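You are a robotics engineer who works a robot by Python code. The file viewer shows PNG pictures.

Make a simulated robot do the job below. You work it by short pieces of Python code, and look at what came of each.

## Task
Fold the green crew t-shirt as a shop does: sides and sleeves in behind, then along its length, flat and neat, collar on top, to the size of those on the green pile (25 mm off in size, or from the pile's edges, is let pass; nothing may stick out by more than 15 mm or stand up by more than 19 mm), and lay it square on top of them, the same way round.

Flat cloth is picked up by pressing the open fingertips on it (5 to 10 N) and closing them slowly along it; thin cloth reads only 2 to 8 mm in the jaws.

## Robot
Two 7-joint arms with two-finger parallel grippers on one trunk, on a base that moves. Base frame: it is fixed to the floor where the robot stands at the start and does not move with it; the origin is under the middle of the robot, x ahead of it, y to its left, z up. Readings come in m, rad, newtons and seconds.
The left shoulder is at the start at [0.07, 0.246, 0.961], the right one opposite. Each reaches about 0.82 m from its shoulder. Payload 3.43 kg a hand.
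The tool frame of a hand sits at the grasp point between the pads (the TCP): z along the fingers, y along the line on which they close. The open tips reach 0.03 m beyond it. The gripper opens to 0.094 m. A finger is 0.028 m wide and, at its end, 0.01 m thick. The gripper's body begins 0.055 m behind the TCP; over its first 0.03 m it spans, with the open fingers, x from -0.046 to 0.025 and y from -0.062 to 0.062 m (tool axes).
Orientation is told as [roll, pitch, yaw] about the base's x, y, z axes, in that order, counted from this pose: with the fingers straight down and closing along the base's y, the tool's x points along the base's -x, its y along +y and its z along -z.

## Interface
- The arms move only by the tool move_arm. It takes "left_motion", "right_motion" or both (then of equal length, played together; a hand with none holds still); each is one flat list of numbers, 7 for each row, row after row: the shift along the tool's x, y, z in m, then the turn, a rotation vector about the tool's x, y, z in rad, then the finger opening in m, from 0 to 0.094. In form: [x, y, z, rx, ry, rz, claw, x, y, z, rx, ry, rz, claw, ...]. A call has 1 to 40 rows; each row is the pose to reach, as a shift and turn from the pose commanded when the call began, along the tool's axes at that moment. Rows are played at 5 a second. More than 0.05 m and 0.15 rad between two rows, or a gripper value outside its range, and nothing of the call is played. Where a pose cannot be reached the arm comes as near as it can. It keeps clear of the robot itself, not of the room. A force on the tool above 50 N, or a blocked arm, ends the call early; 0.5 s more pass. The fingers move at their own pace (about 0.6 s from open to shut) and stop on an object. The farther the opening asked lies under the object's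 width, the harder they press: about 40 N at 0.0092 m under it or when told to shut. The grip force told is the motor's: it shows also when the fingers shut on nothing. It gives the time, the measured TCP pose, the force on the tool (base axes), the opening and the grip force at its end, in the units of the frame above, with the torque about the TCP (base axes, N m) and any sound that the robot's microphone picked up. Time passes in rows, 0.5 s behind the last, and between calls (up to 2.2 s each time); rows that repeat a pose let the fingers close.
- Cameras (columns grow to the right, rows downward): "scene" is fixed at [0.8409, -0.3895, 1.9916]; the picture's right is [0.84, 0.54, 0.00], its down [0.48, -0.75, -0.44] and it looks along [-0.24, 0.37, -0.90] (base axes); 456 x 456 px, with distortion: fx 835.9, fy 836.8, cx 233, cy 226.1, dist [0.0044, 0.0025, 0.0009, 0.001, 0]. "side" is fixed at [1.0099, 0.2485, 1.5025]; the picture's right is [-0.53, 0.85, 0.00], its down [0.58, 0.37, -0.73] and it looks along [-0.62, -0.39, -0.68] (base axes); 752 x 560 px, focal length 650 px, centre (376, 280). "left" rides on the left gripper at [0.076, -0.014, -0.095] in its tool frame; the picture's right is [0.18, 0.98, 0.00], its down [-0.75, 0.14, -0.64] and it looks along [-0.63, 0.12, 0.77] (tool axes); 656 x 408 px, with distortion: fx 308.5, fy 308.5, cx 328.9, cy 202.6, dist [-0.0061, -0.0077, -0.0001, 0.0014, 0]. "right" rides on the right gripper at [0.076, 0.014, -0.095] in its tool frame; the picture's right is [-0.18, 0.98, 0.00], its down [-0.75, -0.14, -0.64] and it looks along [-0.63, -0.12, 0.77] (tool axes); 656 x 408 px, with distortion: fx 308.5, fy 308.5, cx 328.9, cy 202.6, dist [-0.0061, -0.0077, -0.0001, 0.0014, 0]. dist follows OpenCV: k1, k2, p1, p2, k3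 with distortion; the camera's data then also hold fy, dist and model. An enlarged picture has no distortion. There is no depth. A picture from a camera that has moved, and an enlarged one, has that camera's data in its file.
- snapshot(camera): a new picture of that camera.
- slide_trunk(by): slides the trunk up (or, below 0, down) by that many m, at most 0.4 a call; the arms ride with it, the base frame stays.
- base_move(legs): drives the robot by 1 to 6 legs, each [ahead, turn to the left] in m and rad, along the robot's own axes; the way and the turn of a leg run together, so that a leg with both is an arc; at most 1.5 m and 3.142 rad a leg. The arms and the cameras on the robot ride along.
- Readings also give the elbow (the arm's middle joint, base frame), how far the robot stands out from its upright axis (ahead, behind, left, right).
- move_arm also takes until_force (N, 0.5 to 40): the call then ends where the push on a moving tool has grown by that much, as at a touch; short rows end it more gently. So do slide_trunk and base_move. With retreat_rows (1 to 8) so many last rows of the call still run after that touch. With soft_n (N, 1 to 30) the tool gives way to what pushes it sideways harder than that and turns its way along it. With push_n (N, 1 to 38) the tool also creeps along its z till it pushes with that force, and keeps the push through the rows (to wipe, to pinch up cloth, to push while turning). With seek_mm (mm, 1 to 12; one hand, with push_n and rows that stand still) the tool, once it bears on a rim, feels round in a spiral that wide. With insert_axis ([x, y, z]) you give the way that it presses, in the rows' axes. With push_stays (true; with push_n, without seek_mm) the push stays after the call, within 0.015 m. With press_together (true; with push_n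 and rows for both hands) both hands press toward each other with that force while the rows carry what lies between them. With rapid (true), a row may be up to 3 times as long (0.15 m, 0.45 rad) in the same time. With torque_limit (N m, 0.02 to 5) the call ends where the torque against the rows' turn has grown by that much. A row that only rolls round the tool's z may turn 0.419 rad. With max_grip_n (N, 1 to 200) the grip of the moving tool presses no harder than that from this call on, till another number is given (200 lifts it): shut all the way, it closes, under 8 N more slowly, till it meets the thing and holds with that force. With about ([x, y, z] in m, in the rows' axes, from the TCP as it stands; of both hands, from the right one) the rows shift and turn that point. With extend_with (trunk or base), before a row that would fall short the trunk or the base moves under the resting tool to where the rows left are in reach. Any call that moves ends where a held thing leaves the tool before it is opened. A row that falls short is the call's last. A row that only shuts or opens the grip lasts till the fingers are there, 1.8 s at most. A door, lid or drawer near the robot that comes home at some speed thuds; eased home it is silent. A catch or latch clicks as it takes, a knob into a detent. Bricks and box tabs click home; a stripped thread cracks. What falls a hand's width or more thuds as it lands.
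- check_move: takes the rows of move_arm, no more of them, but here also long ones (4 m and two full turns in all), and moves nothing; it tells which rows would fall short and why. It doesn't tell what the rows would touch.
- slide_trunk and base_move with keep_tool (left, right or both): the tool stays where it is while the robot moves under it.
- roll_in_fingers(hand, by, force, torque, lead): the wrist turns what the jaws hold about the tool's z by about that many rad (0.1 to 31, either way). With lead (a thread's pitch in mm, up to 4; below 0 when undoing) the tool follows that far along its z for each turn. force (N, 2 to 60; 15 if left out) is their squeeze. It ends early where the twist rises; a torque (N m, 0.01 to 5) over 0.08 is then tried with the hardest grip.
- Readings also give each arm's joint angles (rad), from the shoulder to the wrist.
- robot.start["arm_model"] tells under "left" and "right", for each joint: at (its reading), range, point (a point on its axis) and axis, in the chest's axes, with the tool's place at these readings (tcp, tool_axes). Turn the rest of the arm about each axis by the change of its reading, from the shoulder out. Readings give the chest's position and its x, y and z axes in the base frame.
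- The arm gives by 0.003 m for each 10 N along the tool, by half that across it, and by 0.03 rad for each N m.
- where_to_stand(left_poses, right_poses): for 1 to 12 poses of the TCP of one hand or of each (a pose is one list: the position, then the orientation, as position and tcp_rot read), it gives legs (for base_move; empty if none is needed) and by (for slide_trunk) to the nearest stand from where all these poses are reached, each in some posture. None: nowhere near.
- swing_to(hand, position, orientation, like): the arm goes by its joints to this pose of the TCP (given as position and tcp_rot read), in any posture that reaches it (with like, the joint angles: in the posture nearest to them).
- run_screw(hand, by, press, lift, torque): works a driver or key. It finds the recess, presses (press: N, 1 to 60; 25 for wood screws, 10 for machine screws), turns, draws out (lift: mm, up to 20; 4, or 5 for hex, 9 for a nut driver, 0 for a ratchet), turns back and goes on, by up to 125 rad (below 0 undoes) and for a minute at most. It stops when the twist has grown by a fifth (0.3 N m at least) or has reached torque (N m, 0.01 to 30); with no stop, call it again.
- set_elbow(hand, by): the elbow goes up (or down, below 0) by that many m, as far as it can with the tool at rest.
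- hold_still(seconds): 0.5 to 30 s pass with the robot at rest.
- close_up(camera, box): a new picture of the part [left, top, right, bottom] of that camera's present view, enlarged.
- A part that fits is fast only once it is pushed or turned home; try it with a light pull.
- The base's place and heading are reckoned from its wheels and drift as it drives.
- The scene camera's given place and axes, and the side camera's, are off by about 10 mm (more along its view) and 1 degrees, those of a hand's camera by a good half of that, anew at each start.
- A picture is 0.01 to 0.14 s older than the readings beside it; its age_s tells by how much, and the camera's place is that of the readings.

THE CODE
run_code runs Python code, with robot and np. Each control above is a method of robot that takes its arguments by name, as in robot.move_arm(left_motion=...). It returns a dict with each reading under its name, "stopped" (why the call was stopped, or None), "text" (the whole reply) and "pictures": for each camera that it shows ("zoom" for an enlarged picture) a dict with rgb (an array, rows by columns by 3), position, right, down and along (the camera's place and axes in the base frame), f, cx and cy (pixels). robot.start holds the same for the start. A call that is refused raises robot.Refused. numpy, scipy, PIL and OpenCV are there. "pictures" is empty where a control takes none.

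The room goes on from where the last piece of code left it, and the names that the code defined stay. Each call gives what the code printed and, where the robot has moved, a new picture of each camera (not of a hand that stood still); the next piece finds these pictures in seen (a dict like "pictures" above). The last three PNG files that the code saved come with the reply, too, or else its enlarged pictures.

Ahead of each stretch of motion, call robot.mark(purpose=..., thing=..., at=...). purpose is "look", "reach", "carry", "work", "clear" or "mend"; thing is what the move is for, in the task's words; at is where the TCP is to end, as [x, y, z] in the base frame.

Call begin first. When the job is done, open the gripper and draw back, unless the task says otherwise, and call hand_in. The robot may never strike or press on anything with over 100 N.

Request:
begin()

```text
The code runs in /workdir/runs/start0.
time: 0.0
left_position: [0.3492, 0.0815, 1.1479]
left_tcp_rot: [0.0, 0.0, 0.002]
left_force: [0.0, 0.0, 0.0]
left_moment: [0.0, 0.0, 0.0]
left_opening: 0.094
left_finger_force: 0.2
left_joint angles: [2.709, 0.452, 1.304, 1.504, 1.63, 2.445, -2.997]
left_elbow: [0.192, 0.347, 1.206]
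right_position: [0.3769, -0.1943, 1.1605]
right_tcp_rot: [0.0, -0.002, 0.0]
right_force: [0.0, 0.0, 0.0]
right_moment: [0.0, 0.0, 0.0]
right_opening: 0.094
right_finger_force: 0.0
right_joint angles: [2.798, 0.649, 1.122, 1.499, 0.468, -2.667, 1.953]
right_elbow: [0.165, -0.4, 1.189]
trunk travel left (down, up): [-0.541, 0.299]
robot x, y, heading: [-0.0004, -0.0024, -0.002]
stands out: [0.43, 0.27, 0.42, 0.48]
chest position: [0.0001, -0.0001, 0.961]
chest axes: [[1.0, 0.0, -0.0001], [0.0, 1.0, 0.0001], [0.0001, -0.0001, 1.0]]
at 0 s; pictures: scene, right, left, side
```

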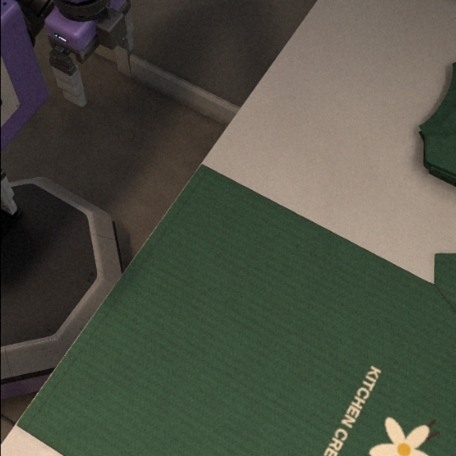

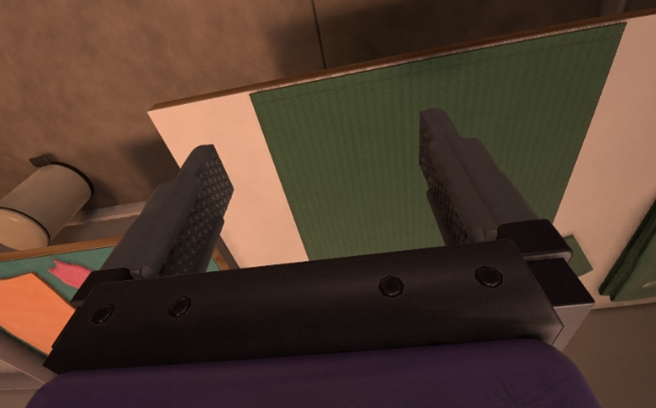

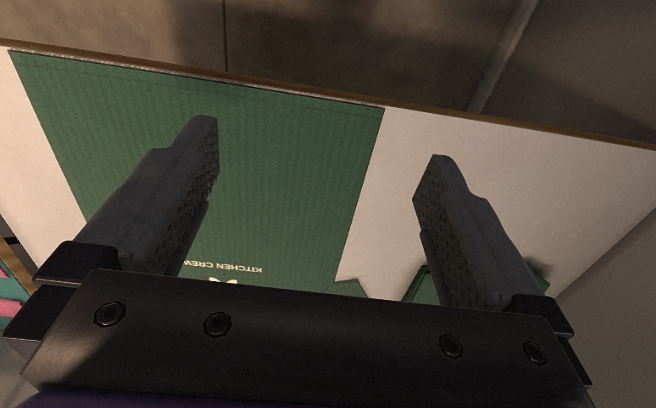

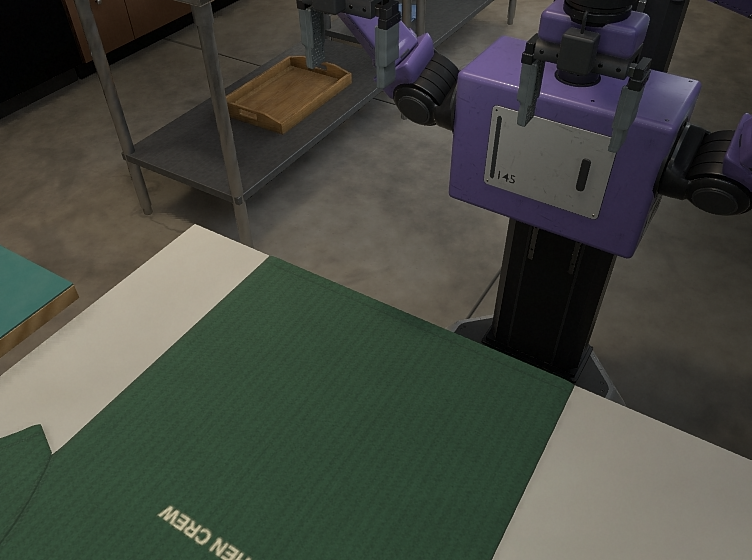

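```python
import numpy as np, cv2
from PIL import Image
st=robot.start
for k,v in st.items():
    if k not in('pictures','text'): print(k,v)
for c,p in st['pictures'].items():
    print(c,{k:v for k,v in p.items() if k!='rgb'},p['rgb'].shape)
for c in ['left','right','scene']:
    im=Image.fromarray(st['pictures'][c]['rgb']); im=im.resize((im.width*2,im.height*2),Image.LANCZOS); im.save(f'{c}0.png')
```

```text
stopped None
time 0.0
left_position [0.3492, 0.0815, 1.1479]
left_tcp_rot [0.0, 0.0, 0.002]
left_force [0.0, 0.0, 0.0]
left_moment [0.0, 0.0, 0.0]
left_opening 0.094
left_finger_force 0.2
left_joint angles [2.709, 0.452, 1.304, 1.504, 1.63, 2.445, -2.997]
left_elbow [0.192, 0.347, 1.206]
right_position [0.3769, -0.1943, 1.1605]
right_tcp_rot [0.0, -0.002, 0.0]
right_force [0.0, 0.0, 0.0]
right_moment [0.0, 0.0, 0.0]
right_opening 0.094
right_finger_force 0.0
right_joint angles [2.798, 0.649, 1.122, 1.499, 0.468, -2.667, 1.953]
right_elbow [0.165, -0.4, 1.189]
trunk travel left (down, up) [-0.541, 0.299]
robot x, y, heading [-0.0004, -0.0024, -0.002]
stands out [0.43, 0.27, 0.42, 0.48]
chest position [0.0001, -0.0001, 0.961]
chest axes [[1.0, 0.0, -0.0001], [0.0, 1.0, 0.0001], [0.0001, -0.0001, 1.0]]
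arm_model {'left': {'at': [2.70893, 0.45169, 1.30428, 1.50465, 1.62944, 2.44556, -2.99656], 'range': [[-1.15192, 2.96706], [-0.40143, 2.56563], [-2.56563, 2.56563], [0.03491, 2.51327], [-2.86234, 2.86234], [-2.86234, 2.86234], [-3.00197, 3.00197]], 'point': [[0.0699, 0.1771, 0.0001], [0.0699, 0.2463, 0.0001], [0.1027, 0.2843, 0.071], [0.1914, 0.347, 0.2446], [0.2489, 0.272, 0.3031], [0.3489, 0.0816, 0.3771], [0.3489, 0.0816, 0.3221]], 'axis': [[0.0, -1.0, 0.0001], [-0.9079, 0.0, 0.4193], [-0.3772, -0.4366, -0.8168], [0.8276, 0.237, -0.5089], [-0.4397, 0.8371, -0.3253], [0.1237, 0.8569, 0.5004], [-0.0005, -0.0002, 1.0]], 'slides': [False, False, False, False, False, False, False], 'tcp': [0.349, 0.0817, 0.1871], 'tool_axes': [[-1.0, -0.0014, -0.0005], [-0.0014, 1.0, 0.0002], [0.0005, 0.0002, -1.0]]}, 'right': {'at': [2.79706, 0.64856, 1.12172, 1.49837, 0.46757, -2.66774, 1.95337], 'range': [[-1.15192, 2.96706], [-0.40143, 2.56563], [-2.56563, 2.56563], [0.03491, 2.51327], [-2.86234, 2.86234], [-2.86234, 2.86234], [-3.00197, 3.00197]], 'point': [[0.0699, -0.177, 0.0001], [0.0699, -0.2462, 0.0001], [0.0933, -0.2987, 0.0653], [0.1654, -0.3998, 0.2281], [0.2374, -0.3472, 0.2944], [0.3762, -0.1943, 0.3896], [0.3763, -0.1943, 0.3346]], 'axis': [[0.0, -1.0, 0.0001], [0.9413, 0.0, -0.3376], [0.2691, -0.604, 0.7502], [-0.7594, 0.3461, 0.551], [0.6103, 0.6724, 0.4188], [0.8042, 0.3242, -0.4982], [0.0023, 0.0005, -1.0]], 'slides': [False, False, False, False, False, False, False], 'tcp': [0.3766, -0.1942, 0.1996], 'tool_axes': [[-1.0, -0.0008, -0.0023], [-0.0008, 1.0, 0.0005], [0.0023, 0.0005, -1.0]]}}
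scene {'position': array([ 0.8409, -0.3895,  1.9916]), 'right': array([0.8422, 0.5392, 0.    ]), 'down': array([ 0.4833, -0.7549, -0.4433]), 'along': array([-0.239 ,  0.3734, -0.8964]), 'f': 835.9, 'cx': 233.0, 'cy': 226.1, 'fy': 836.8, 'dist': array([0.0044, 0.0025, 0.0009, 0.001 , 0.    ]), 'model': 'radial', 'age_s': 0.109} (456, 456, 3)
right {'position': array([ 0.301 , -0.1808,  1.2556]), 'right': array([1.839e-01, 9.830e-01, 1.000e-04]), 'down': array([ 0.7521, -0.1409,  0.6439]), 'along': array([ 0.6329, -0.1183, -0.7652]), 'f': 308.5, 'cx': 328.9, 'cy': 202.6, 'fy': 308.5, 'dist': array([-0.0061, -0.0077, -0.0001,  0.0014,  0.    ]), 'model': 'radial', 'age_s': 0.105} (408, 656, 3)
left {'position': array([0.2735, 0.0666, 1.2426]), 'right': array([-1.846e-01,  9.829e-01, -7.000e-04]), 'down': array([0.753 , 0.142 , 0.6425]), 'along': array([ 0.6316,  0.118 , -0.7663]), 'f': 308.5, 'cx': 328.9, 'cy': 202.6, 'fy': 308.5, 'dist': array([-0.0061, -0.0077, -0.0001,  0.0014,  0.    ]), 'model': 'radial', 'age_s': 0.122} (408, 656, 3)
side {'position': array([1.0099, 0.2485, 1.5025]), 'right': array([-0.5342,  0.8454,  0.    ]), 'down': array([ 0.5789,  0.3658, -0.7288]), 'along': array([-0.6161, -0.3893, -0.6848]), 'f': 649.8, 'cx': 376.0, 'cy': 280.0, 'age_s': 0.132} (560, 752, 3)
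at 0 s; pictures: left0.png, right0.png, scene0.png
```

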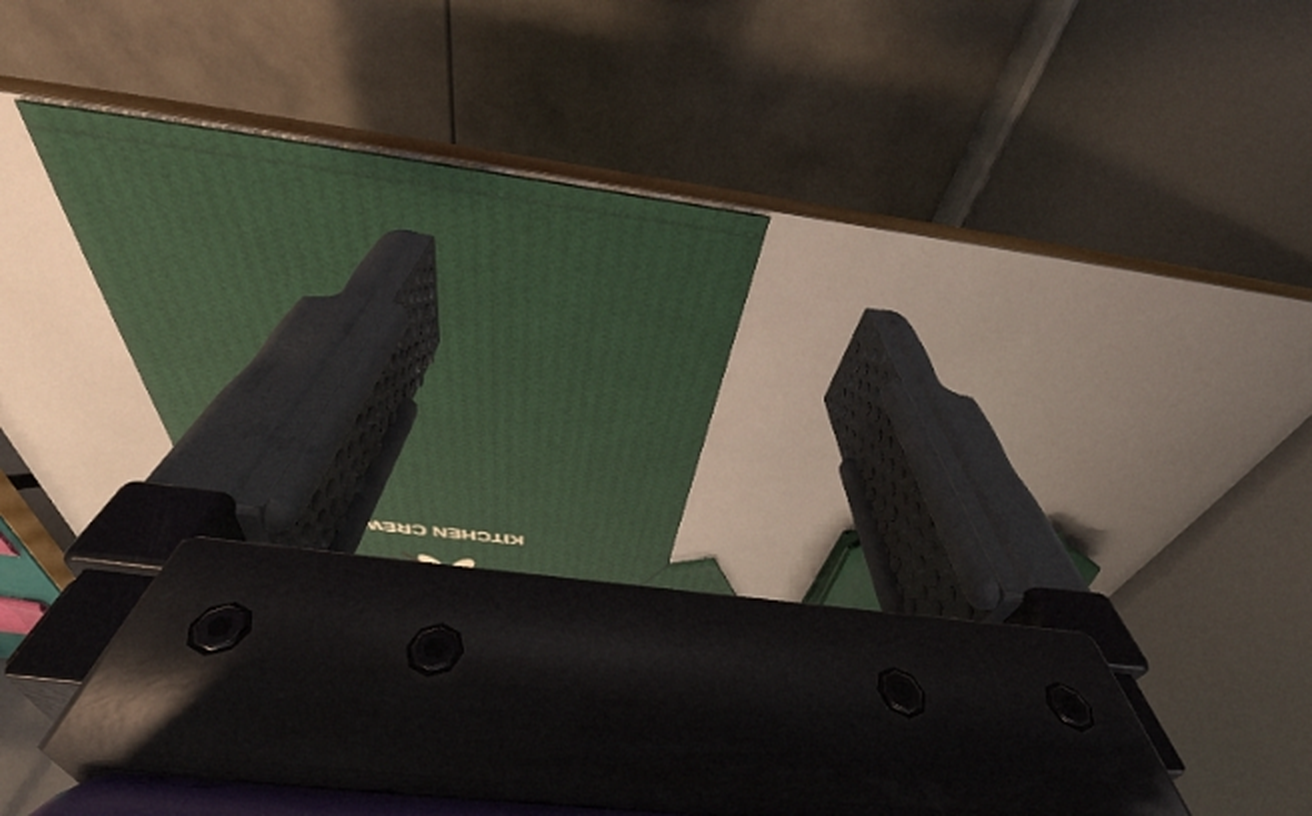

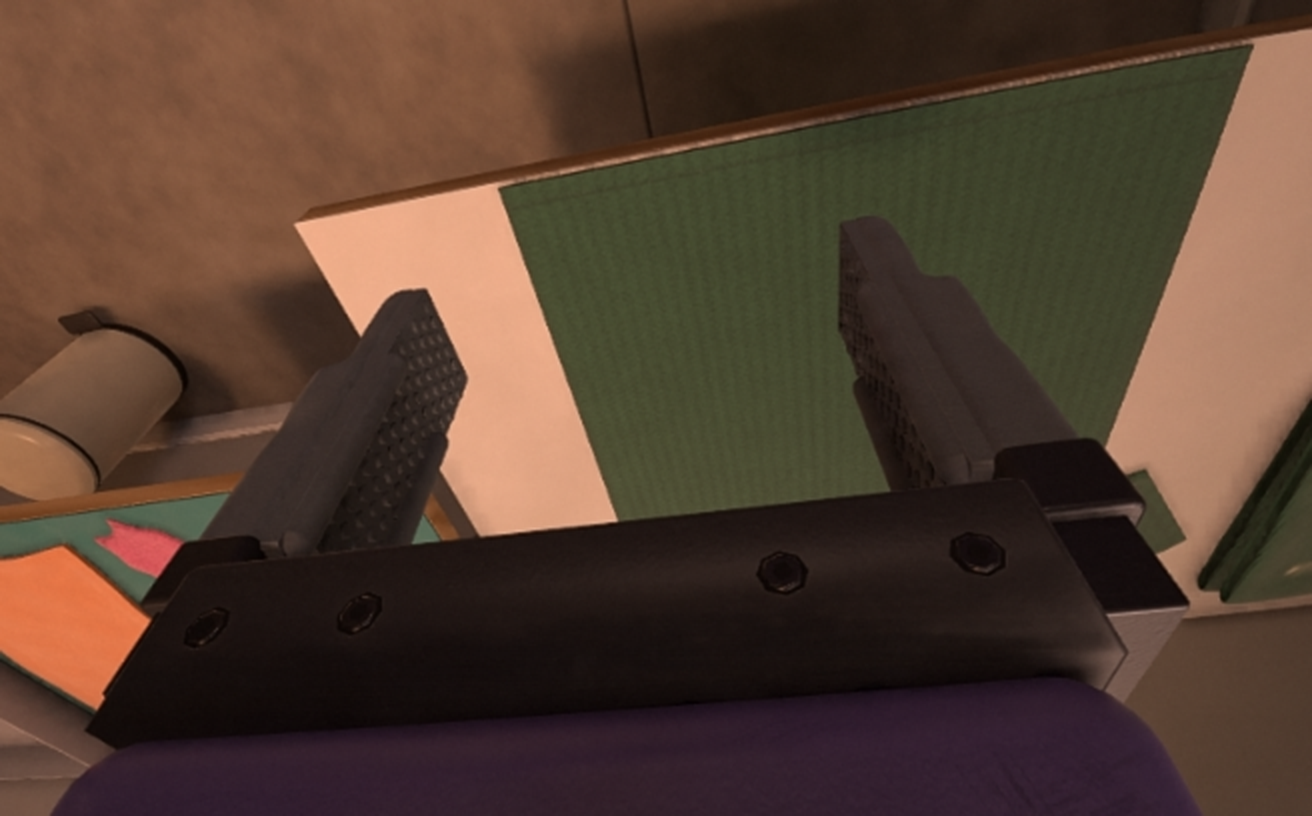

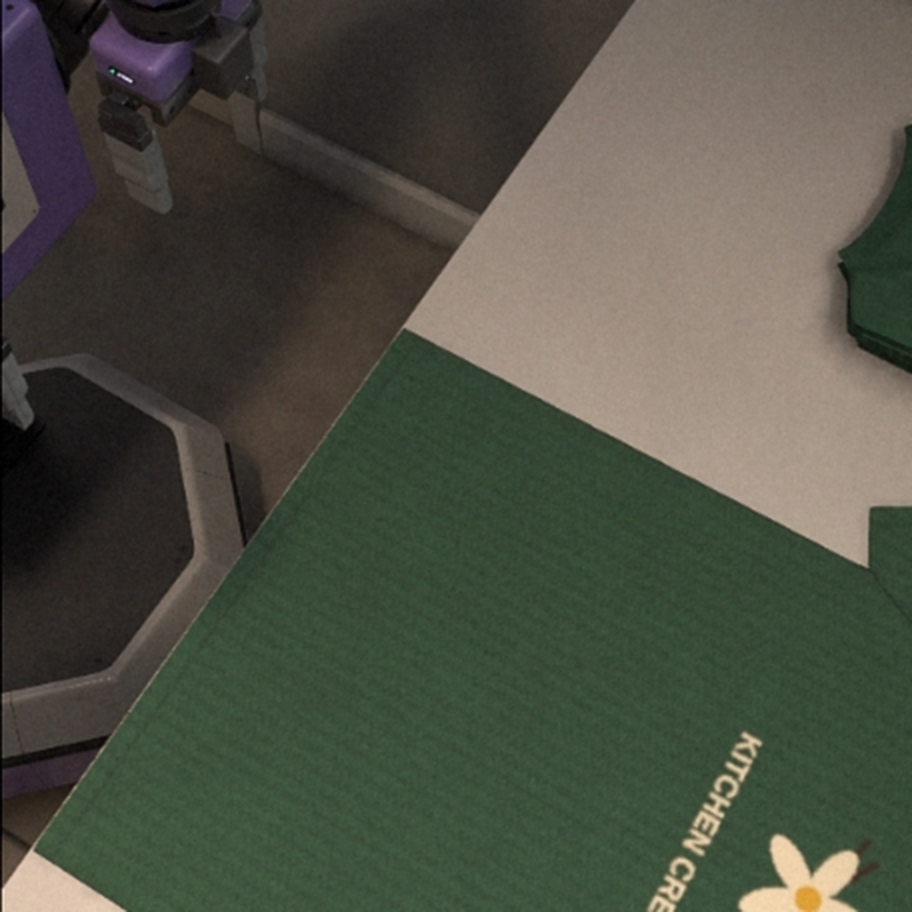

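```python
from scipy.spatial.transform import Rotation as Rot
def ray(p,u,v):
    f=p['f']; fy=p.get('fy',f)
    if p.get('dist') is not None:
        K=np.array([[f,0,p['cx']],[0,fy,p['cy']],[0,0,1.]])
        x,y=cv2.undistortPoints(np.array([[[u,v]]],float),K,np.array(p['dist'],float))[0,0]
    else: x,y=(u-p['cx'])/f,(v-p['cy'])/fy
    d=np.array(p['along'])+x*np.array(p['right'])+y*np.array(p['down'])
    return np.array(p['position']),d/np.linalg.norm(d)
def onz(p,u,v,z):
    o,d=ray(p,u,v); return o+d*(z-o[2])/d[2]
def proj(p,P):
    P=np.asarray(P,float); Q=P-np.array(p['position'])
    z=Q@np.array(p['along']); x=Q@np.array(p['right'])/z; y=Q@np.array(p['down'])/z
    if p.get('dist') is not None:
        k1,k2,p1,p2,k3=p['dist']; r2=x*x+y*y; s=1+k1*r2+k2*r2*r2+k3*r2**3
        x,y=x*s+2*p1*x*y+p2*(r2+2*x*x), y*s+p1*(r2+2*y*y)+2*p2*x*y
        bad=(r2>2.5)
    else: bad=np.zeros_like(z,bool)
    u=p['f']*x+p['cx']; v=p.get('fy',p['f'])*y+p['cy']
    bad=bad|(z<=0)
    return np.where(bad,-1e3,u),np.where(bad,-1e3,v)
def tri(obs):
    A=np.zeros((3,3));b=np.zeros(3)
    rs=[ray(*o) for o in obs]
    for o,d in rs:
        M=np.eye(3)-np.outer(d,d);A+=M;b+=M@o
    P=np.linalg.solve(A,b)
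    return P,[round(float(np.linalg.norm(np.cross(P-o,d))),4) for o,d in rs]
P0=st['pictures']
print(tri([(P0['scene'],202.5,164),(P0['side'],574,384),(P0['left'],384.5,108),(P0['right'],626,22.5)]))
print(tri([(P0['scene'],17,425),(P0['side'],270,255),(P0['left'],8.5,50),(P0['right'],249.5,93.5)]))
print(tri([(P0['left'],384.5,108),(P0['right'],626,22.5)]))
print(tri([(P0['left'],8.5,50),(P0['right'],249.5,93.5)]))
from PIL import ImageDraw
def top(p,z,x0=0.3,x1=1.35,y0=-0.8,y1=0.8,s=800,grid=0.1,gain=1.0):
    # picture: up = +x, left = +y
    H=int((x1-x0)*s);W=int((y1-y0)*s)
    X=x1-(np.arange(H)+.5)/s;Y=y1-(np.arange(W)+.5)/s
    G=np.stack([np.repeat(X[:,None],W,1),np.repeat(Y[None],H,0),np.full((H,W),z)],-1)
    u,v=proj(p,G)
    im=cv2.remap(p['rgb'],u.astype(np.float32),v.astype(np.float32),cv2.INTER_CUBIC)
    im=np.clip(im*gain,0,255).astype(np.uint8)
    I=Image.fromarray(im);d=ImageDraw.Draw(I,'RGBA')
    if grid:
        for x in np.arange(np.ceil(x0/grid)*grid,x1,grid):
            r=(x1-x)*s;d.line([(0,r),(W,r)],fill=(255,255,0,70));d.text((2,r-11),f'{x:.2f}',fill=(255,255,0,255))
        for y in np.arange(np.ceil(y0/grid)*grid,y1,grid):
            c=(y1-y)*s;d.line([(c,0),(c,H)],fill=(255,255,0,70));d.text((c+2,2),f'{y:.2f}',fill=(255,255,0,255))
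    return I
```

```text
(array([0.43197247, 0.17506907, 0.82155567]), [0.0105, 0.0121, 0.0023, 0.0088])
(array([ 0.44090687, -0.32039029,  0.82090011]), [0.0051, 0.0075, 0.0046, 0.0014])
(array([0.44159998, 0.18057381, 0.80754308]), [0.0021, 0.0021])
(array([ 0.44346896, -0.32187816,  0.82013705]), [0.0026, 0.0026])
at 0 s; pictures: none, as the robot has not moved
```

```python
ZT=0.815
for c in ['scene','left','right']:
    top(P0[c],ZT,x1=1.4,s=650,gain=1.3).save(f't_{c}.png')
```

```text
at 0 s; pictures: t_scene.png, t_left.png, t_right.png
```

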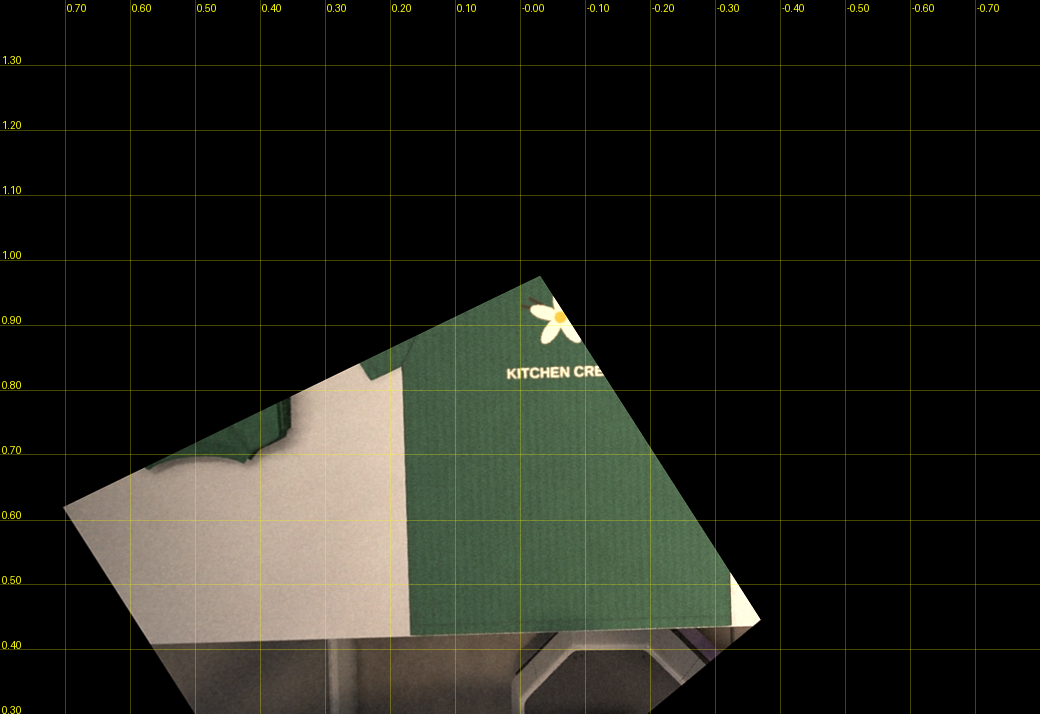

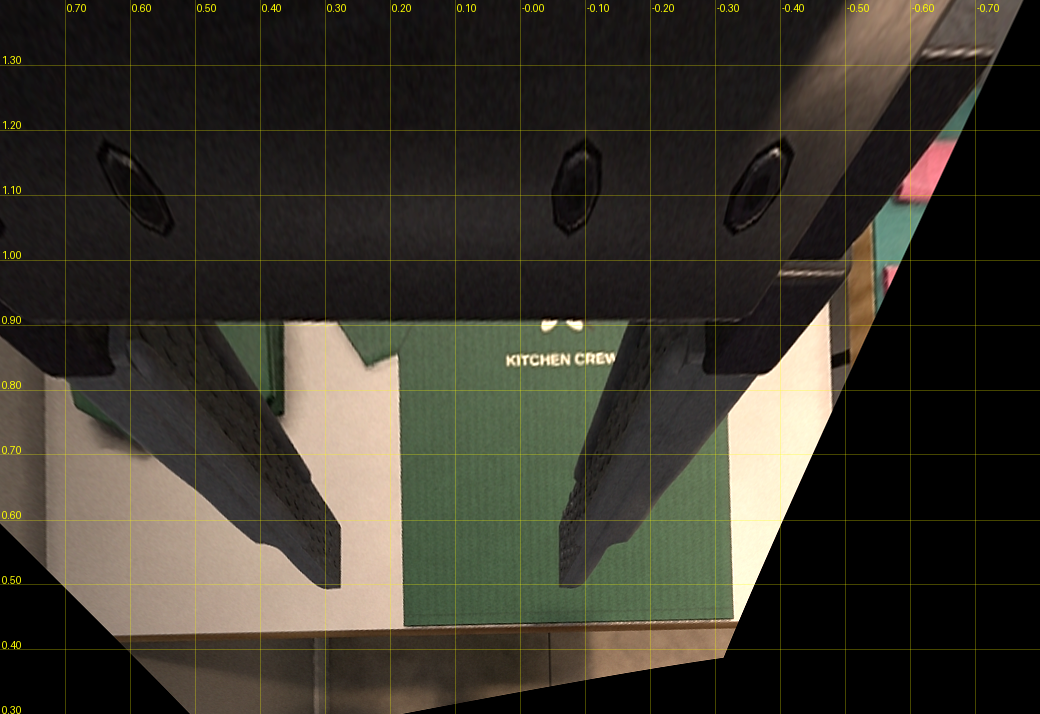

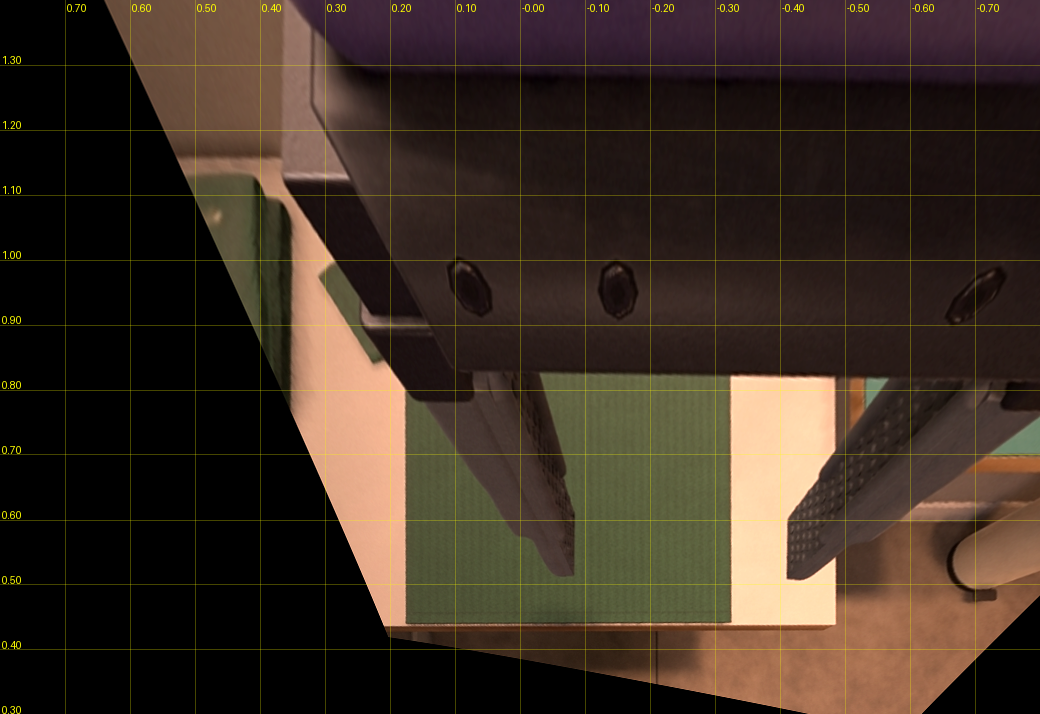

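```python
print('baseboard',onz(P0['scene'],130,76,0),onz(P0['scene'],228,123,0),onz(P0['left'],468,110,0),onz(P0['left'],524,0,0))
print('bin',onz(P0['right'],92,185,0),onz(P0['right'],42,160,0.02))
print('base front', [onz(P0['scene'],u,v,0.25).round(3) for u,v in [(112,215),(122,272),(72,362)]])
print('floor seen', onz(P0['right'],320,70,0),onz(P0['right'],150,110,0),onz(P0['left'],400,100,0))
for x in [0.1,0.12,0.14,0.16]:
    out=[]
    for u,v in [(450,197),(627,258),(458,68),(632,128)]:
        o,d=ray(P0['side'],u,v); out.append((o+d*(x-o[0])/d[0]).round(3))
    print(x,out)
for y in [0.05,0.07]:
    o,d=ray(P0['side'],590,330); print((o+d*(y-o[1])/d[1]).round(3))
r=robot.close_up(camera='side',box=[420,180,680,420]); Image.fromarray(r['pictures']['zoom']['rgb']).save('z1.png')
r=robot.close_up(camera='scene',box=[380,40,456,200]); Image.fromarray(np.clip(r['pictures']['zoom']['rgb']*1.8,0,255).astype(np.uint8)).save('z2.png')
r=robot.close_up(camera='right',box=[540,180,656,320]); Image.fromarray(np.clip(r['pictures']['zoom']['rgb']*1.4,0,255).astype(np.uint8)).save('z3.png')
print({k:v for k,v in r['pictures']['zoom'].items() if k!='rgb'})
```

```text
baseboard [-0.20653533  0.68915393  0.        ] [0.12255665 0.70642245 0.        ] [0.69054987 0.73810945 0.        ] [0.28938893 0.74382118 0.        ]
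bin [ 1.00064461 -1.5462593   0.        ] [ 0.81198274 -1.66496771  0.02      ]
base front [array([0.122, 0.208, 0.25 ]), array([0.227, 0.103, 0.25 ]), array([ 0.26 , -0.125,  0.25 ])]
floor seen [ 6.66995013e-01 -2.84769938e-01 -2.22044605e-16] [ 6.91624238e-01 -1.03084277e+00 -2.22044605e-16] [0.70264433 0.44330644 0.        ]
0.1 [array([ 0.1  , -0.163,  0.785]), array([0.1  , 0.167, 0.789]), array([ 0.1  , -0.171,  1.036]), array([0.1  , 0.114, 1.016])]
0.12 [array([ 0.12 , -0.154,  0.801]), array([0.12 , 0.169, 0.805]), array([ 0.12 , -0.162,  1.046]), array([0.12 , 0.117, 1.027])]
0.14 [array([ 0.14 , -0.145,  0.817]), array([0.14 , 0.171, 0.821]), array([ 0.14 , -0.152,  1.057]), array([0.14 , 0.12 , 1.037])]
0.16 [array([ 0.16 , -0.136,  0.833]), array([0.16 , 0.173, 0.836]), array([ 0.16 , -0.143,  1.067]), array([0.16 , 0.123, 1.048])]
[-0.783  0.05  -0.275]
[-0.603  0.07  -0.096]
{'position': array([ 0.301 , -0.1808,  1.2556]), 'right': array([1.839e-01, 9.830e-01, 1.000e-04]), 'down': array([ 0.7521, -0.1409,  0.6439]), 'along': array([ 0.6329, -0.1183, -0.7652]), 'f': 890.7, 'cx': -340.7, 'cy': 66.1, 'age_s': 0.105}
at 0 s; pictures: z1.png, z2.png, z3.png
```

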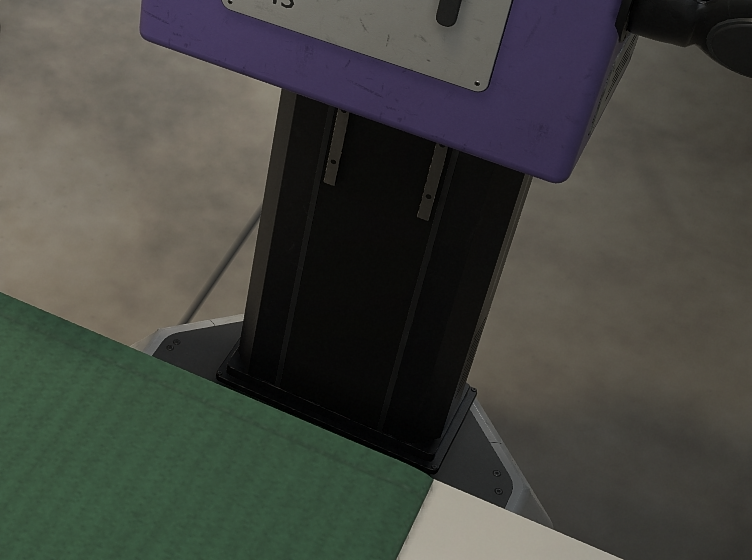

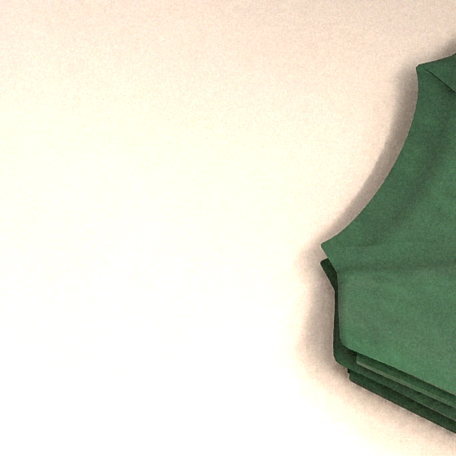

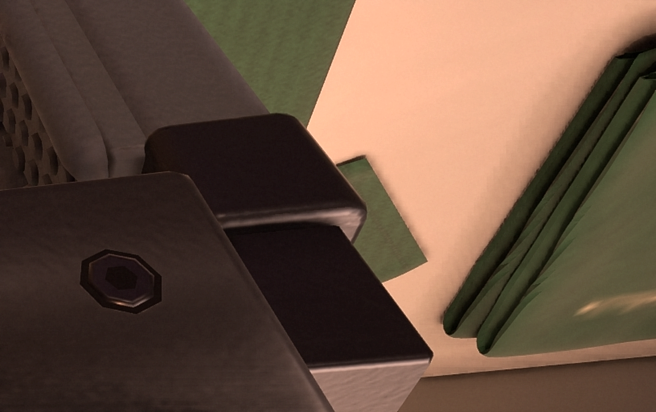

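```python
AM=st['arm_model']
def rodr(a,t):
    K=np.array([[0,-a[2],a[1]],[a[2],0,-a[0]],[-a[1],a[0],0]]);return np.eye(3)+np.sin(t)*K+(1-np.cos(t))*K@K
MOD={}
for h in AM:
    m=AM[h]; ax=np.array(m['axis']);ax/=np.linalg.norm(ax,axis=1)[:,None]
    U,_,Vt=np.linalg.svd(np.array(m['tool_axes']).T)
    MOD[h]=dict(at=np.array(m['at']),rng=np.array(m['range']),pt=np.array(m['point']),ax=ax,tcp=np.array(m['tcp']),R=U@Vt)
def fk(h,q):
    m=MOD[h];R=np.eye(3);t=np.zeros(3);pts=[];axs=[]
    for i in range(7):
        pts.append(R@m['pt'][i]+t);axs.append(R@m['ax'][i])
        Ri=rodr(m['ax'][i],q[i]-m['at'][i]);ti=m['pt'][i]-Ri@m['pt'][i]
        t=R@ti+t;R=R@Ri
    return R@m['tcp']+t,R@m['R'],np.array(pts),np.array(axs)
def ik(h,p,R,q0,it=80,marg=0.04):
    m=MOD[h];q=np.array(q0,float);lo=m['rng'][:,0]+marg;hi=m['rng'][:,1]-marg
    for k in range(it):
        pp,RR,pts,axs=fk(h,q)
        e=np.r_[p-pp,0.3*Rot.from_matrix(R@RR.T).as_rotvec()]
        if np.linalg.norm(e)<2e-4:break
        J=np.vstack([np.cross(axs,pp-pts).T,0.3*axs.T])
        w=np.ones(7)
        for _ in range(3):
            Jw=J*w
            dq=w*(Jw.T@np.linalg.solve(Jw@Jw.T+1e-4*np.eye(6),e))
            b=((q+dq<lo)&(dq<0)&(q<lo+.02))|((q+dq>hi)&(dq>0)&(q>hi-.02))
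            if not b.any():break
            w[b]=0
        n=np.abs(dq).max()
        if n>0.25:dq*=0.25/n
        q=np.clip(q+dq,lo,hi)
    return q,np.linalg.norm(e)
R0=np.diag([-1.,1,-1])
def Rof(rpy): return Rot.from_euler('xyz',rpy).as_matrix()@R0
def rpyof(R): return Rot.from_matrix(R@R0.T).as_euler('xyz')
for h in MOD:
    p,R,pts,axs=fk(h,np.zeros(7));print(h,p.round(3),R.round(2),pts.round(3),axs.round(2),sep='\n')
    print(np.linalg.norm(pts[3]-pts[1]),np.linalg.norm(pts[5]-pts[3]),np.linalg.norm(p-pts[5]))
print(robot.where_to_stand(left_poses=[[0.97,0.29,0.85,0,0,0],[0.97,-0.14,0.85,0,0,0]],right_poses=[[0.47,0.16,0.85,0,0,0],[0.47,-0.02,0.85,0,0,0]])['text'])
print(robot.where_to_stand(left_poses=[[1.09,0.04,0.85,0,0,0],[0.47,0.04,0.87,0,-0.6,0]],right_poses=[[1.09,-0.18,0.85,0,0,0],[0.47,-0.18,0.87,0,-0.6,0]])['text'])
print(robot.where_to_stand(left_poses=[[1.09,0.04,0.85,0,0,0]],right_poses=[[1.09,-0.18,0.85,0,0,0]])['text'])
print(robot.where_to_stand(left_poses=[[1.09,0.04,0.85,0,-0.5,0]],right_poses=[[1.09,-0.18,0.85,0,-0.5,0]])['text'])
```

```text
left
[ 0.07   0.246 -0.814]
[[-1.  0.  0.]
 [ 0.  1. -0.]
 [-0. -0. -1.]]
[[ 0.07   0.177  0.   ]
 [ 0.07   0.246  0.   ]
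 [ 0.07   0.246 -0.087]
 [ 0.04   0.246 -0.289]
 [ 0.07   0.246 -0.397]
 [ 0.07   0.246 -0.624]
 [ 0.07   0.246 -0.679]]
[[ 0.   -1.    0.  ]
 [ 1.   -0.    0.  ]
 [-0.    0.    1.  ]
 [ 0.    1.   -0.  ]
 [-0.    0.    1.  ]
 [-0.   -0.87  0.5 ]
 [-0.    0.    1.  ]]
0.29101537826072416 0.3358549961702703 0.1900000716534124
right
[ 0.07  -0.246 -0.814]
[[-1.  0. -0.]
 [ 0.  1. -0.]
 [ 0. -0. -1.]]
[[ 0.07  -0.177  0.   ]
 [ 0.07  -0.246  0.   ]
 [ 0.07  -0.246 -0.087]
 [ 0.04  -0.246 -0.289]
 [ 0.07  -0.246 -0.396]
 [ 0.07  -0.246 -0.624]
 [ 0.07  -0.246 -0.679]]
[[ 0.   -1.    0.  ]
 [-1.    0.   -0.  ]
 [ 0.   -0.   -1.  ]
 [-0.    1.   -0.  ]
 [ 0.   -0.   -1.  ]
 [ 0.   -0.87 -0.5 ]
 [-0.   -0.   -1.  ]]
0.2910287511733875 0.3357829261442766 0.19000045743172692
legs: None
by: None
legs: None
by: None
legs: [[0.0, -0.166], [0.4562, 0.0], [0.0, 0.166]]
by: 0.1
legs: [[0.0, -0.166], [0.4562, 0.0], [0.0, 0.166]]
by: 0.1
at 0 s; pictures: scene, side
```

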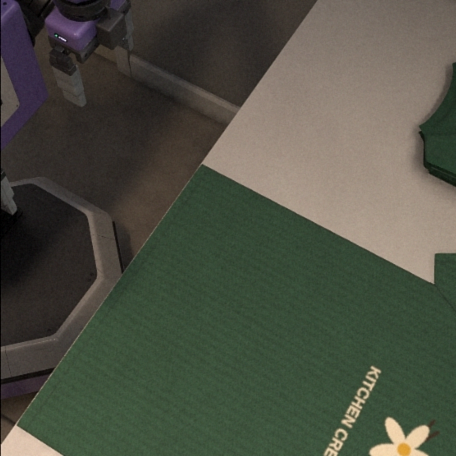

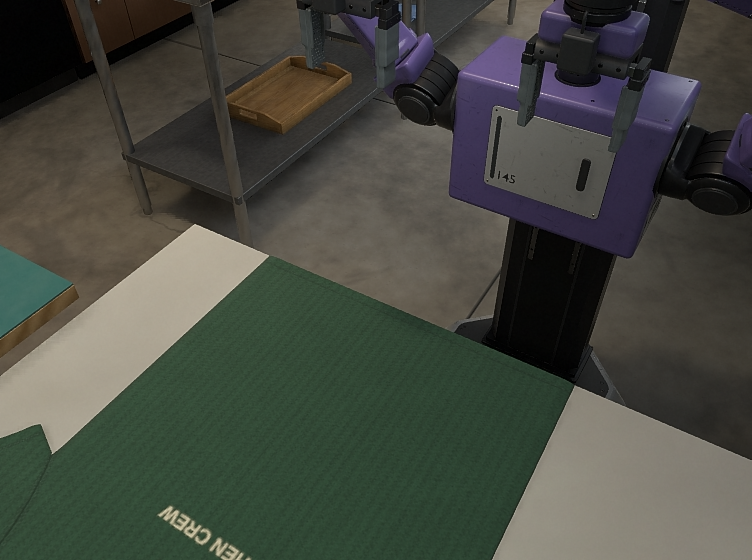

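```python
from scipy.optimize import least_squares
import time
def Rz(a): return Rot.from_euler('z',a).as_matrix()
def toolR(az,tilt,flip=1):
    # the wrist lies from the tips in the horizontal direction az, tilt from the vertical; jaws close level
    u=np.array([np.cos(az),np.sin(az),0]); z=-(u*np.sin(tilt)+np.array([0,0,1])*np.cos(tilt))
    y=flip*np.array([-u[1],u[0],0]); return np.stack([np.cross(y,z),y,z],1)
def slerpR(A,B,t): return Rot.from_rotvec(t*Rot.from_matrix(B@A.T).as_rotvec()).as_matrix()@A
def segd(a,b,c,d):
    t=np.linspace(0,1,7)[:,None];P=a+(b-a)*t;v=d-c
    s=np.clip((P-c)@v/(v@v),0,1)[:,None];return np.linalg.norm(P-c-s*v,axis=1).min()
def boxd(P,lo,hi):
    d=np.maximum(lo-P,P-hi);return np.linalg.norm(np.maximum(d,0),axis=-1)+np.minimum(d.max(-1),0)
CH=(np.array([-0.1,-0.17,-0.165]),np.array([0.125,0.17,0.09]))
def caps(h,q):
    p,R,pts,axs=fk(h,q)
    return [(pts[1],pts[3],0.055),(pts[3],pts[5],0.05),(pts[5],p-0.07*R[:,2],0.055),(p-0.07*R[:,2],p+0.02*R[:,2],0.025),(p+R@np.array([0.03,0,-0.1]),p+R@np.array([0.075,0,-0.1]),0.025)],p,R,pts
def clear1(C,zc):
    t=np.linspace(0,1,6)[:,None];o=[]
    for i,(a,b,r) in enumerate(C):
        P=a+(b-a)*t
        if i==0:P=P[2:]
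        o.append(boxd(P,*CH).min()-r)
    o.append(C[0][1][2]+zc-0.06-ZT-0.03)
    return np.array(o)
def clear2(A,B): return np.array([segd(a[0],a[1],b[0],b[1])-a[2]-b[2] for a in A for b in B])
def tochest(b,p,R):
    M=Rz(-b[2]);return M@(p-np.array([b[0],b[1],b[3]])),M@R
rng=np.random.default_rng(0)
def sols(h,p,R,n=14):
    out=[];m=MOD[h]
    if np.linalg.norm(p-0.19*R[:,2]-m['pt'][1])>0.622: return out
    for k in range(n):
        q0=np.r_[rng.uniform(0.3,2.7),rng.uniform(0.2,1.6),rng.uniform(-0.3,1.9),1.3,rng.uniform(-2.5,2.5,3)]
        q,e=ik(h,p,R,q0,it=40)
        if e<1e-3: out.append(q)
    return out
YC=-0.072;HW=0.145
def foldpath(s,g,az0,t0,t1,flip,azm,tm,n=5,az1=None):
    yf=YC+s*HW;r=abs(g[1]-yf)
    A=toolR(s*az0,t0,flip);B=toolR(-s*(az0 if az1 is None else az1),t1,-flip)
    out=[]
    for t in np.linspace(0,1,n):
        R=slerpR(A,B,t);R=Rot.from_rotvec([0,tm*np.sin(np.pi*t),0]).as_matrix()@R
        tip=np.array([g[0],yf+s*r*np.cos(np.pi*t),ZT+0.012+0.75*r*np.sin(np.pi*t)])
        out.append((tip-0.03*R[:,2],R))
    return out
d=np.radians
far=foldpath(1,(0.955,0.283),d(119),d(35),d(55),1,0,-0.3,az1=d(130))
near=foldpath(1,(0.475,0.165),d(55),d(30),d(55),1,0,0.2,az1=d(55))
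for (p,R),(p2,R2) in zip(far,near): print((p-0.19*R[:,2]).round(3),R[:,1].round(2),(p2-0.19*R2[:,2]).round(3),R2[:,1].round(2))
res=[]
for bx in np.arange(0.2,0.41,0.02):
  for by in np.arange(-0.3,0.4,0.03):
    for ph in d(np.arange(-45,46,7.5)):
      for zc in [1.08,1.14,1.2,1.25]:
        b=(bx,by,ph,zc)
        for hf,hn in [('left','right'),('right','left')]:
            m=1
            for h,path in [(hf,far),(hn,near)]:
                for p,R in path[::2]:
                    pc,Rc=tochest(b,p,R);w=pc-0.19*Rc[:,2];dd=np.linalg.norm(w-MOD[h]['pt'][1])
                    m=min(m,0.62-dd,dd-0.22)
                    if h==hn:
                        m=min(m,boxd(np.array([w,pc-0.07*Rc[:,2]]),*CH).min()-0.06,np.linalg.norm(w-MOD[hf]['pt'][1])-0.13)
                if m<-0.03:break
            if m>-0.03: res.append((round(m,3),np.round(b,2).tolist(),hf))
res.sort(key=lambda r:-r[0]);print(len(res));[print(r) for r in res[:15]]
[print(r) for r in [r for r in res if r[2]=='right'][:5]]
```

```text
[0.894 0.393 1.007] [-0.87 -0.48  0.  ] [0.538 0.255 1.018] [-0.82  0.57  0.  ]
[0.861 0.264 1.133] [-0.9  -0.23 -0.38] [0.553 0.162 1.08 ] [-0.9   0.32  0.31]
[0.837 0.04  1.168] [-0.85  0.09 -0.53] [0.567 0.025 1.09 ] [-0.9  -0.    0.43]
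[ 0.837 -0.173  1.097] [-0.84  0.41 -0.37] [ 0.571 -0.101  1.041] [-0.9  -0.32  0.31]
[ 0.839 -0.275  0.953] [-0.77  0.64 -0.  ] [ 0.578 -0.167  0.953] [-0.82 -0.57  0.  ]
419
(np.float64(0.005), [0.26, -0.0, -0.52, 1.08], 'left')
(np.float64(0.003), [0.24, 0.03, -0.65, 1.08], 'left')
(np.float64(0.003), [0.26, 0.06, -0.79, 1.14], 'left')
(np.float64(0.003), [0.28, -0.03, -0.39, 1.08], 'left')
(np.float64(0.001), [0.3, 0.03, -0.65, 1.2], 'left')
(np.float64(0.001), [0.3, 0.06, -0.79, 1.2], 'left')
(np.float64(0.0), [0.22, 0.06, -0.79, 1.08], 'left')
(np.float64(0.0), [0.24, 0.03, -0.79, 1.08], 'left')
(np.float64(0.0), [0.26, 0.03, -0.65, 1.14], 'left')
(np.float64(-0.0), [0.28, 0.06, -0.79, 1.2], 'left')
(np.float64(0.0), [0.34, 0.06, -0.79, 1.25], 'left')
(np.float64(-0.001), [0.28, 0.03, -0.79, 1.2], 'left')
(np.float64(-0.002), [0.24, 0.06, -0.79, 1.14], 'left')
(np.float64(-0.002), [0.28, 0.09, -0.79, 1.14], 'left')
(np.float64(-0.002), [0.3, 0.03, -0.79, 1.25], 'left')
(np.float64(-0.009), [0.28, 0.03, 0.79, 1.08], 'right')
(np.float64(-0.013), [0.32, 0.03, 0.79, 1.2], 'right')
(np.float64(-0.014), [0.32, -0.0, 0.79, 1.08], 'right')
(np.float64(-0.017), [0.3, 0.03, 0.79, 1.08], 'right')
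(np.float64(-0.017), [0.3, 0.03, 0.79, 1.14], 'right')
at 0 s; pictures: none, as the robot has not moved
```

```python
robot.mark(purpose="reach",thing="green crew t-shirt",at=[0.50,0.08,1.32])
r=robot.slide_trunk(by=0.17);print(r['stopped'])
r=robot.base_move(legs=[[0.15,0.0]]);print(r['text'])
```

```text
None
time: 4.7
left_position: [0.4952, 0.0817, 1.3182]
left_tcp_rot: [0.0, -0.002, 0.002]
left_force: [0.3, -0.5, 0.6]
left_moment: [0.07, 0.05, 0.01]
left_opening: 0.094
left_finger_force: 0.1
left_joint angles: [2.709, 0.452, 1.304, 1.508, 1.632, 2.442, -2.993]
left_elbow: [0.339, 0.347, 1.376]
right_position: [0.5232, -0.194, 1.331]
right_tcp_rot: [0.0, -0.004, 0.002]
right_force: [-0.6, -0.5, -0.3]
right_moment: [0.04, -0.08, -0.01]
right_opening: 0.094
right_finger_force: 0.1
right_joint angles: [2.796, 0.649, 1.122, 1.501, 0.464, -2.665, 1.953]
right_elbow: [0.313, -0.4, 1.359]
trunk travel left (down, up): [-0.712, 0.128]
robot x, y, heading: [0.1488, 0.0011, -0.0]
stands out: [0.43, 0.27, 0.42, 0.48]
chest position: [0.1465, -0.0002, 1.1316]
chest axes: [[1.0, 0.0011, 0.0009], [-0.0011, 1.0, 0.0], [-0.0009, 0.0, 1.0]]
at 5 s; pictures: scene, right, left, side
```

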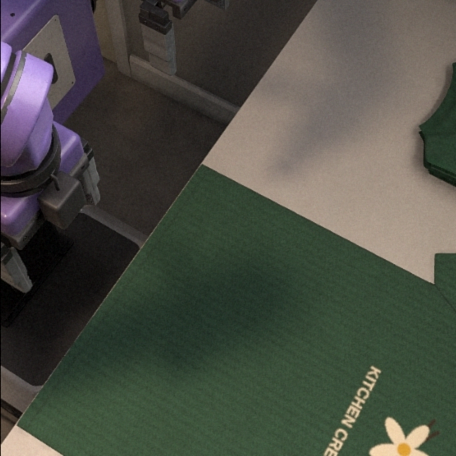

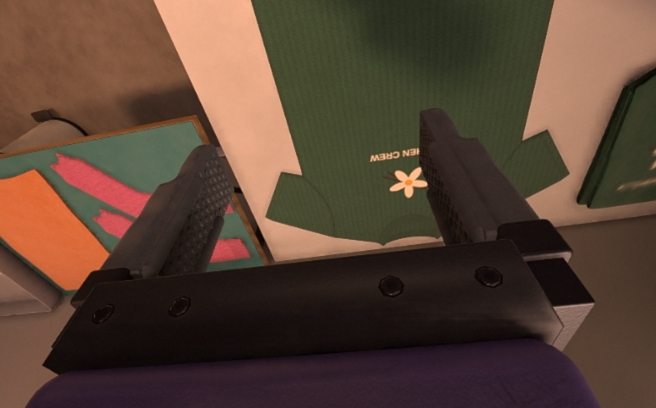

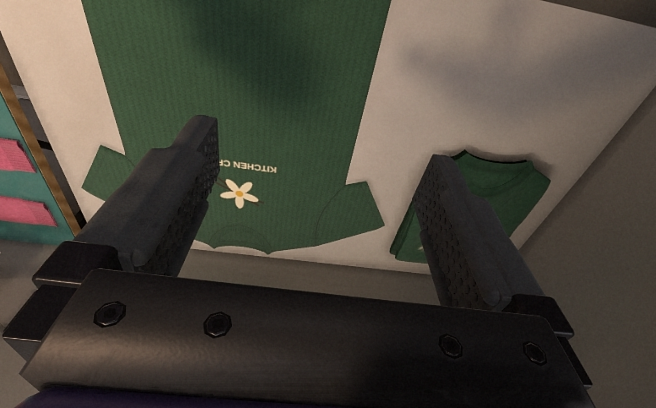

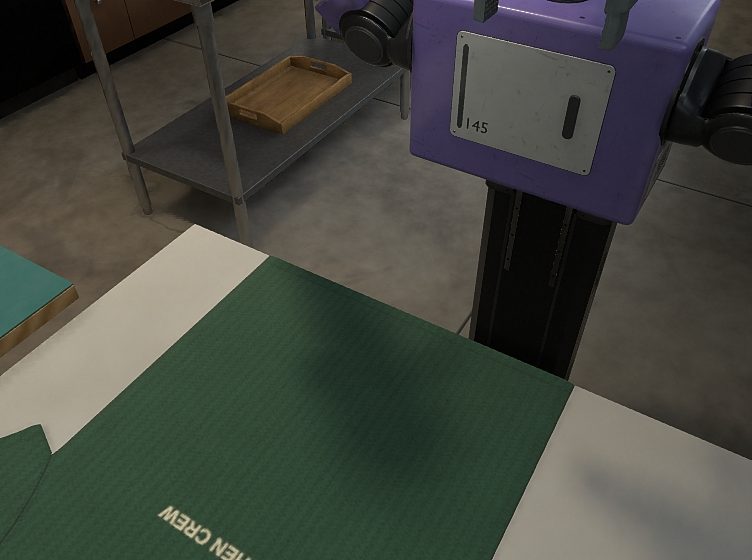

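```python
P1=dict(seen)
def zoom(cam,box,name=None,gain=1.5):
    p=robot.close_up(camera=cam,box=box)['pictures']['zoom']
    if name:
        im=Image.fromarray(np.clip(p['rgb']*gain,0,255).astype(np.uint8)); im=im.resize((im.width*2,im.height*2),Image.LANCZOS); im.save(name)
    return p
Z1=zoom('left',[190,140,400,271],'a.png',1.8)
Z2=zoom('left',[370,135,580,266],'b.png',2.0)
Z3=zoom('right',[250,135,460,266],'c.png',1.8)
for z in (Z1,Z2,Z3): print({k:v for k,v in z.items() if k!='rgb'},z['rgb'].shape)
```

```text
{'position': array([0.4194, 0.0668, 1.4128]), 'right': array([-1.858e-01,  9.826e-01, -9.000e-04]), 'down': array([0.7523, 0.143 , 0.6431]), 'along': array([ 0.632 ,  0.1189, -0.7658]), 'f': 961.3, 'cx': 434.4, 'cy': 196.6, 'age_s': 0.119} (412, 656, 3)
{'position': array([0.4194, 0.0668, 1.4128]), 'right': array([-1.858e-01,  9.826e-01, -9.000e-04]), 'down': array([0.7523, 0.143 , 0.6431]), 'along': array([ 0.632 ,  0.1189, -0.7658]), 'f': 957.9, 'cx': -127.5, 'cy': 212.1, 'age_s': 0.119} (412, 656, 3)
{'position': array([ 0.4472, -0.1806,  1.4261]), 'right': array([1.829e-01, 9.832e-01, 3.000e-04]), 'down': array([ 0.7515, -0.1399,  0.6447]), 'along': array([ 0.634 , -0.1177, -0.7644]), 'f': 963.3, 'cx': 246.6, 'cy': 212.3, 'age_s': 0.101} (412, 656, 3)
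at 5 s; pictures: a.png, b.png, c.png
```

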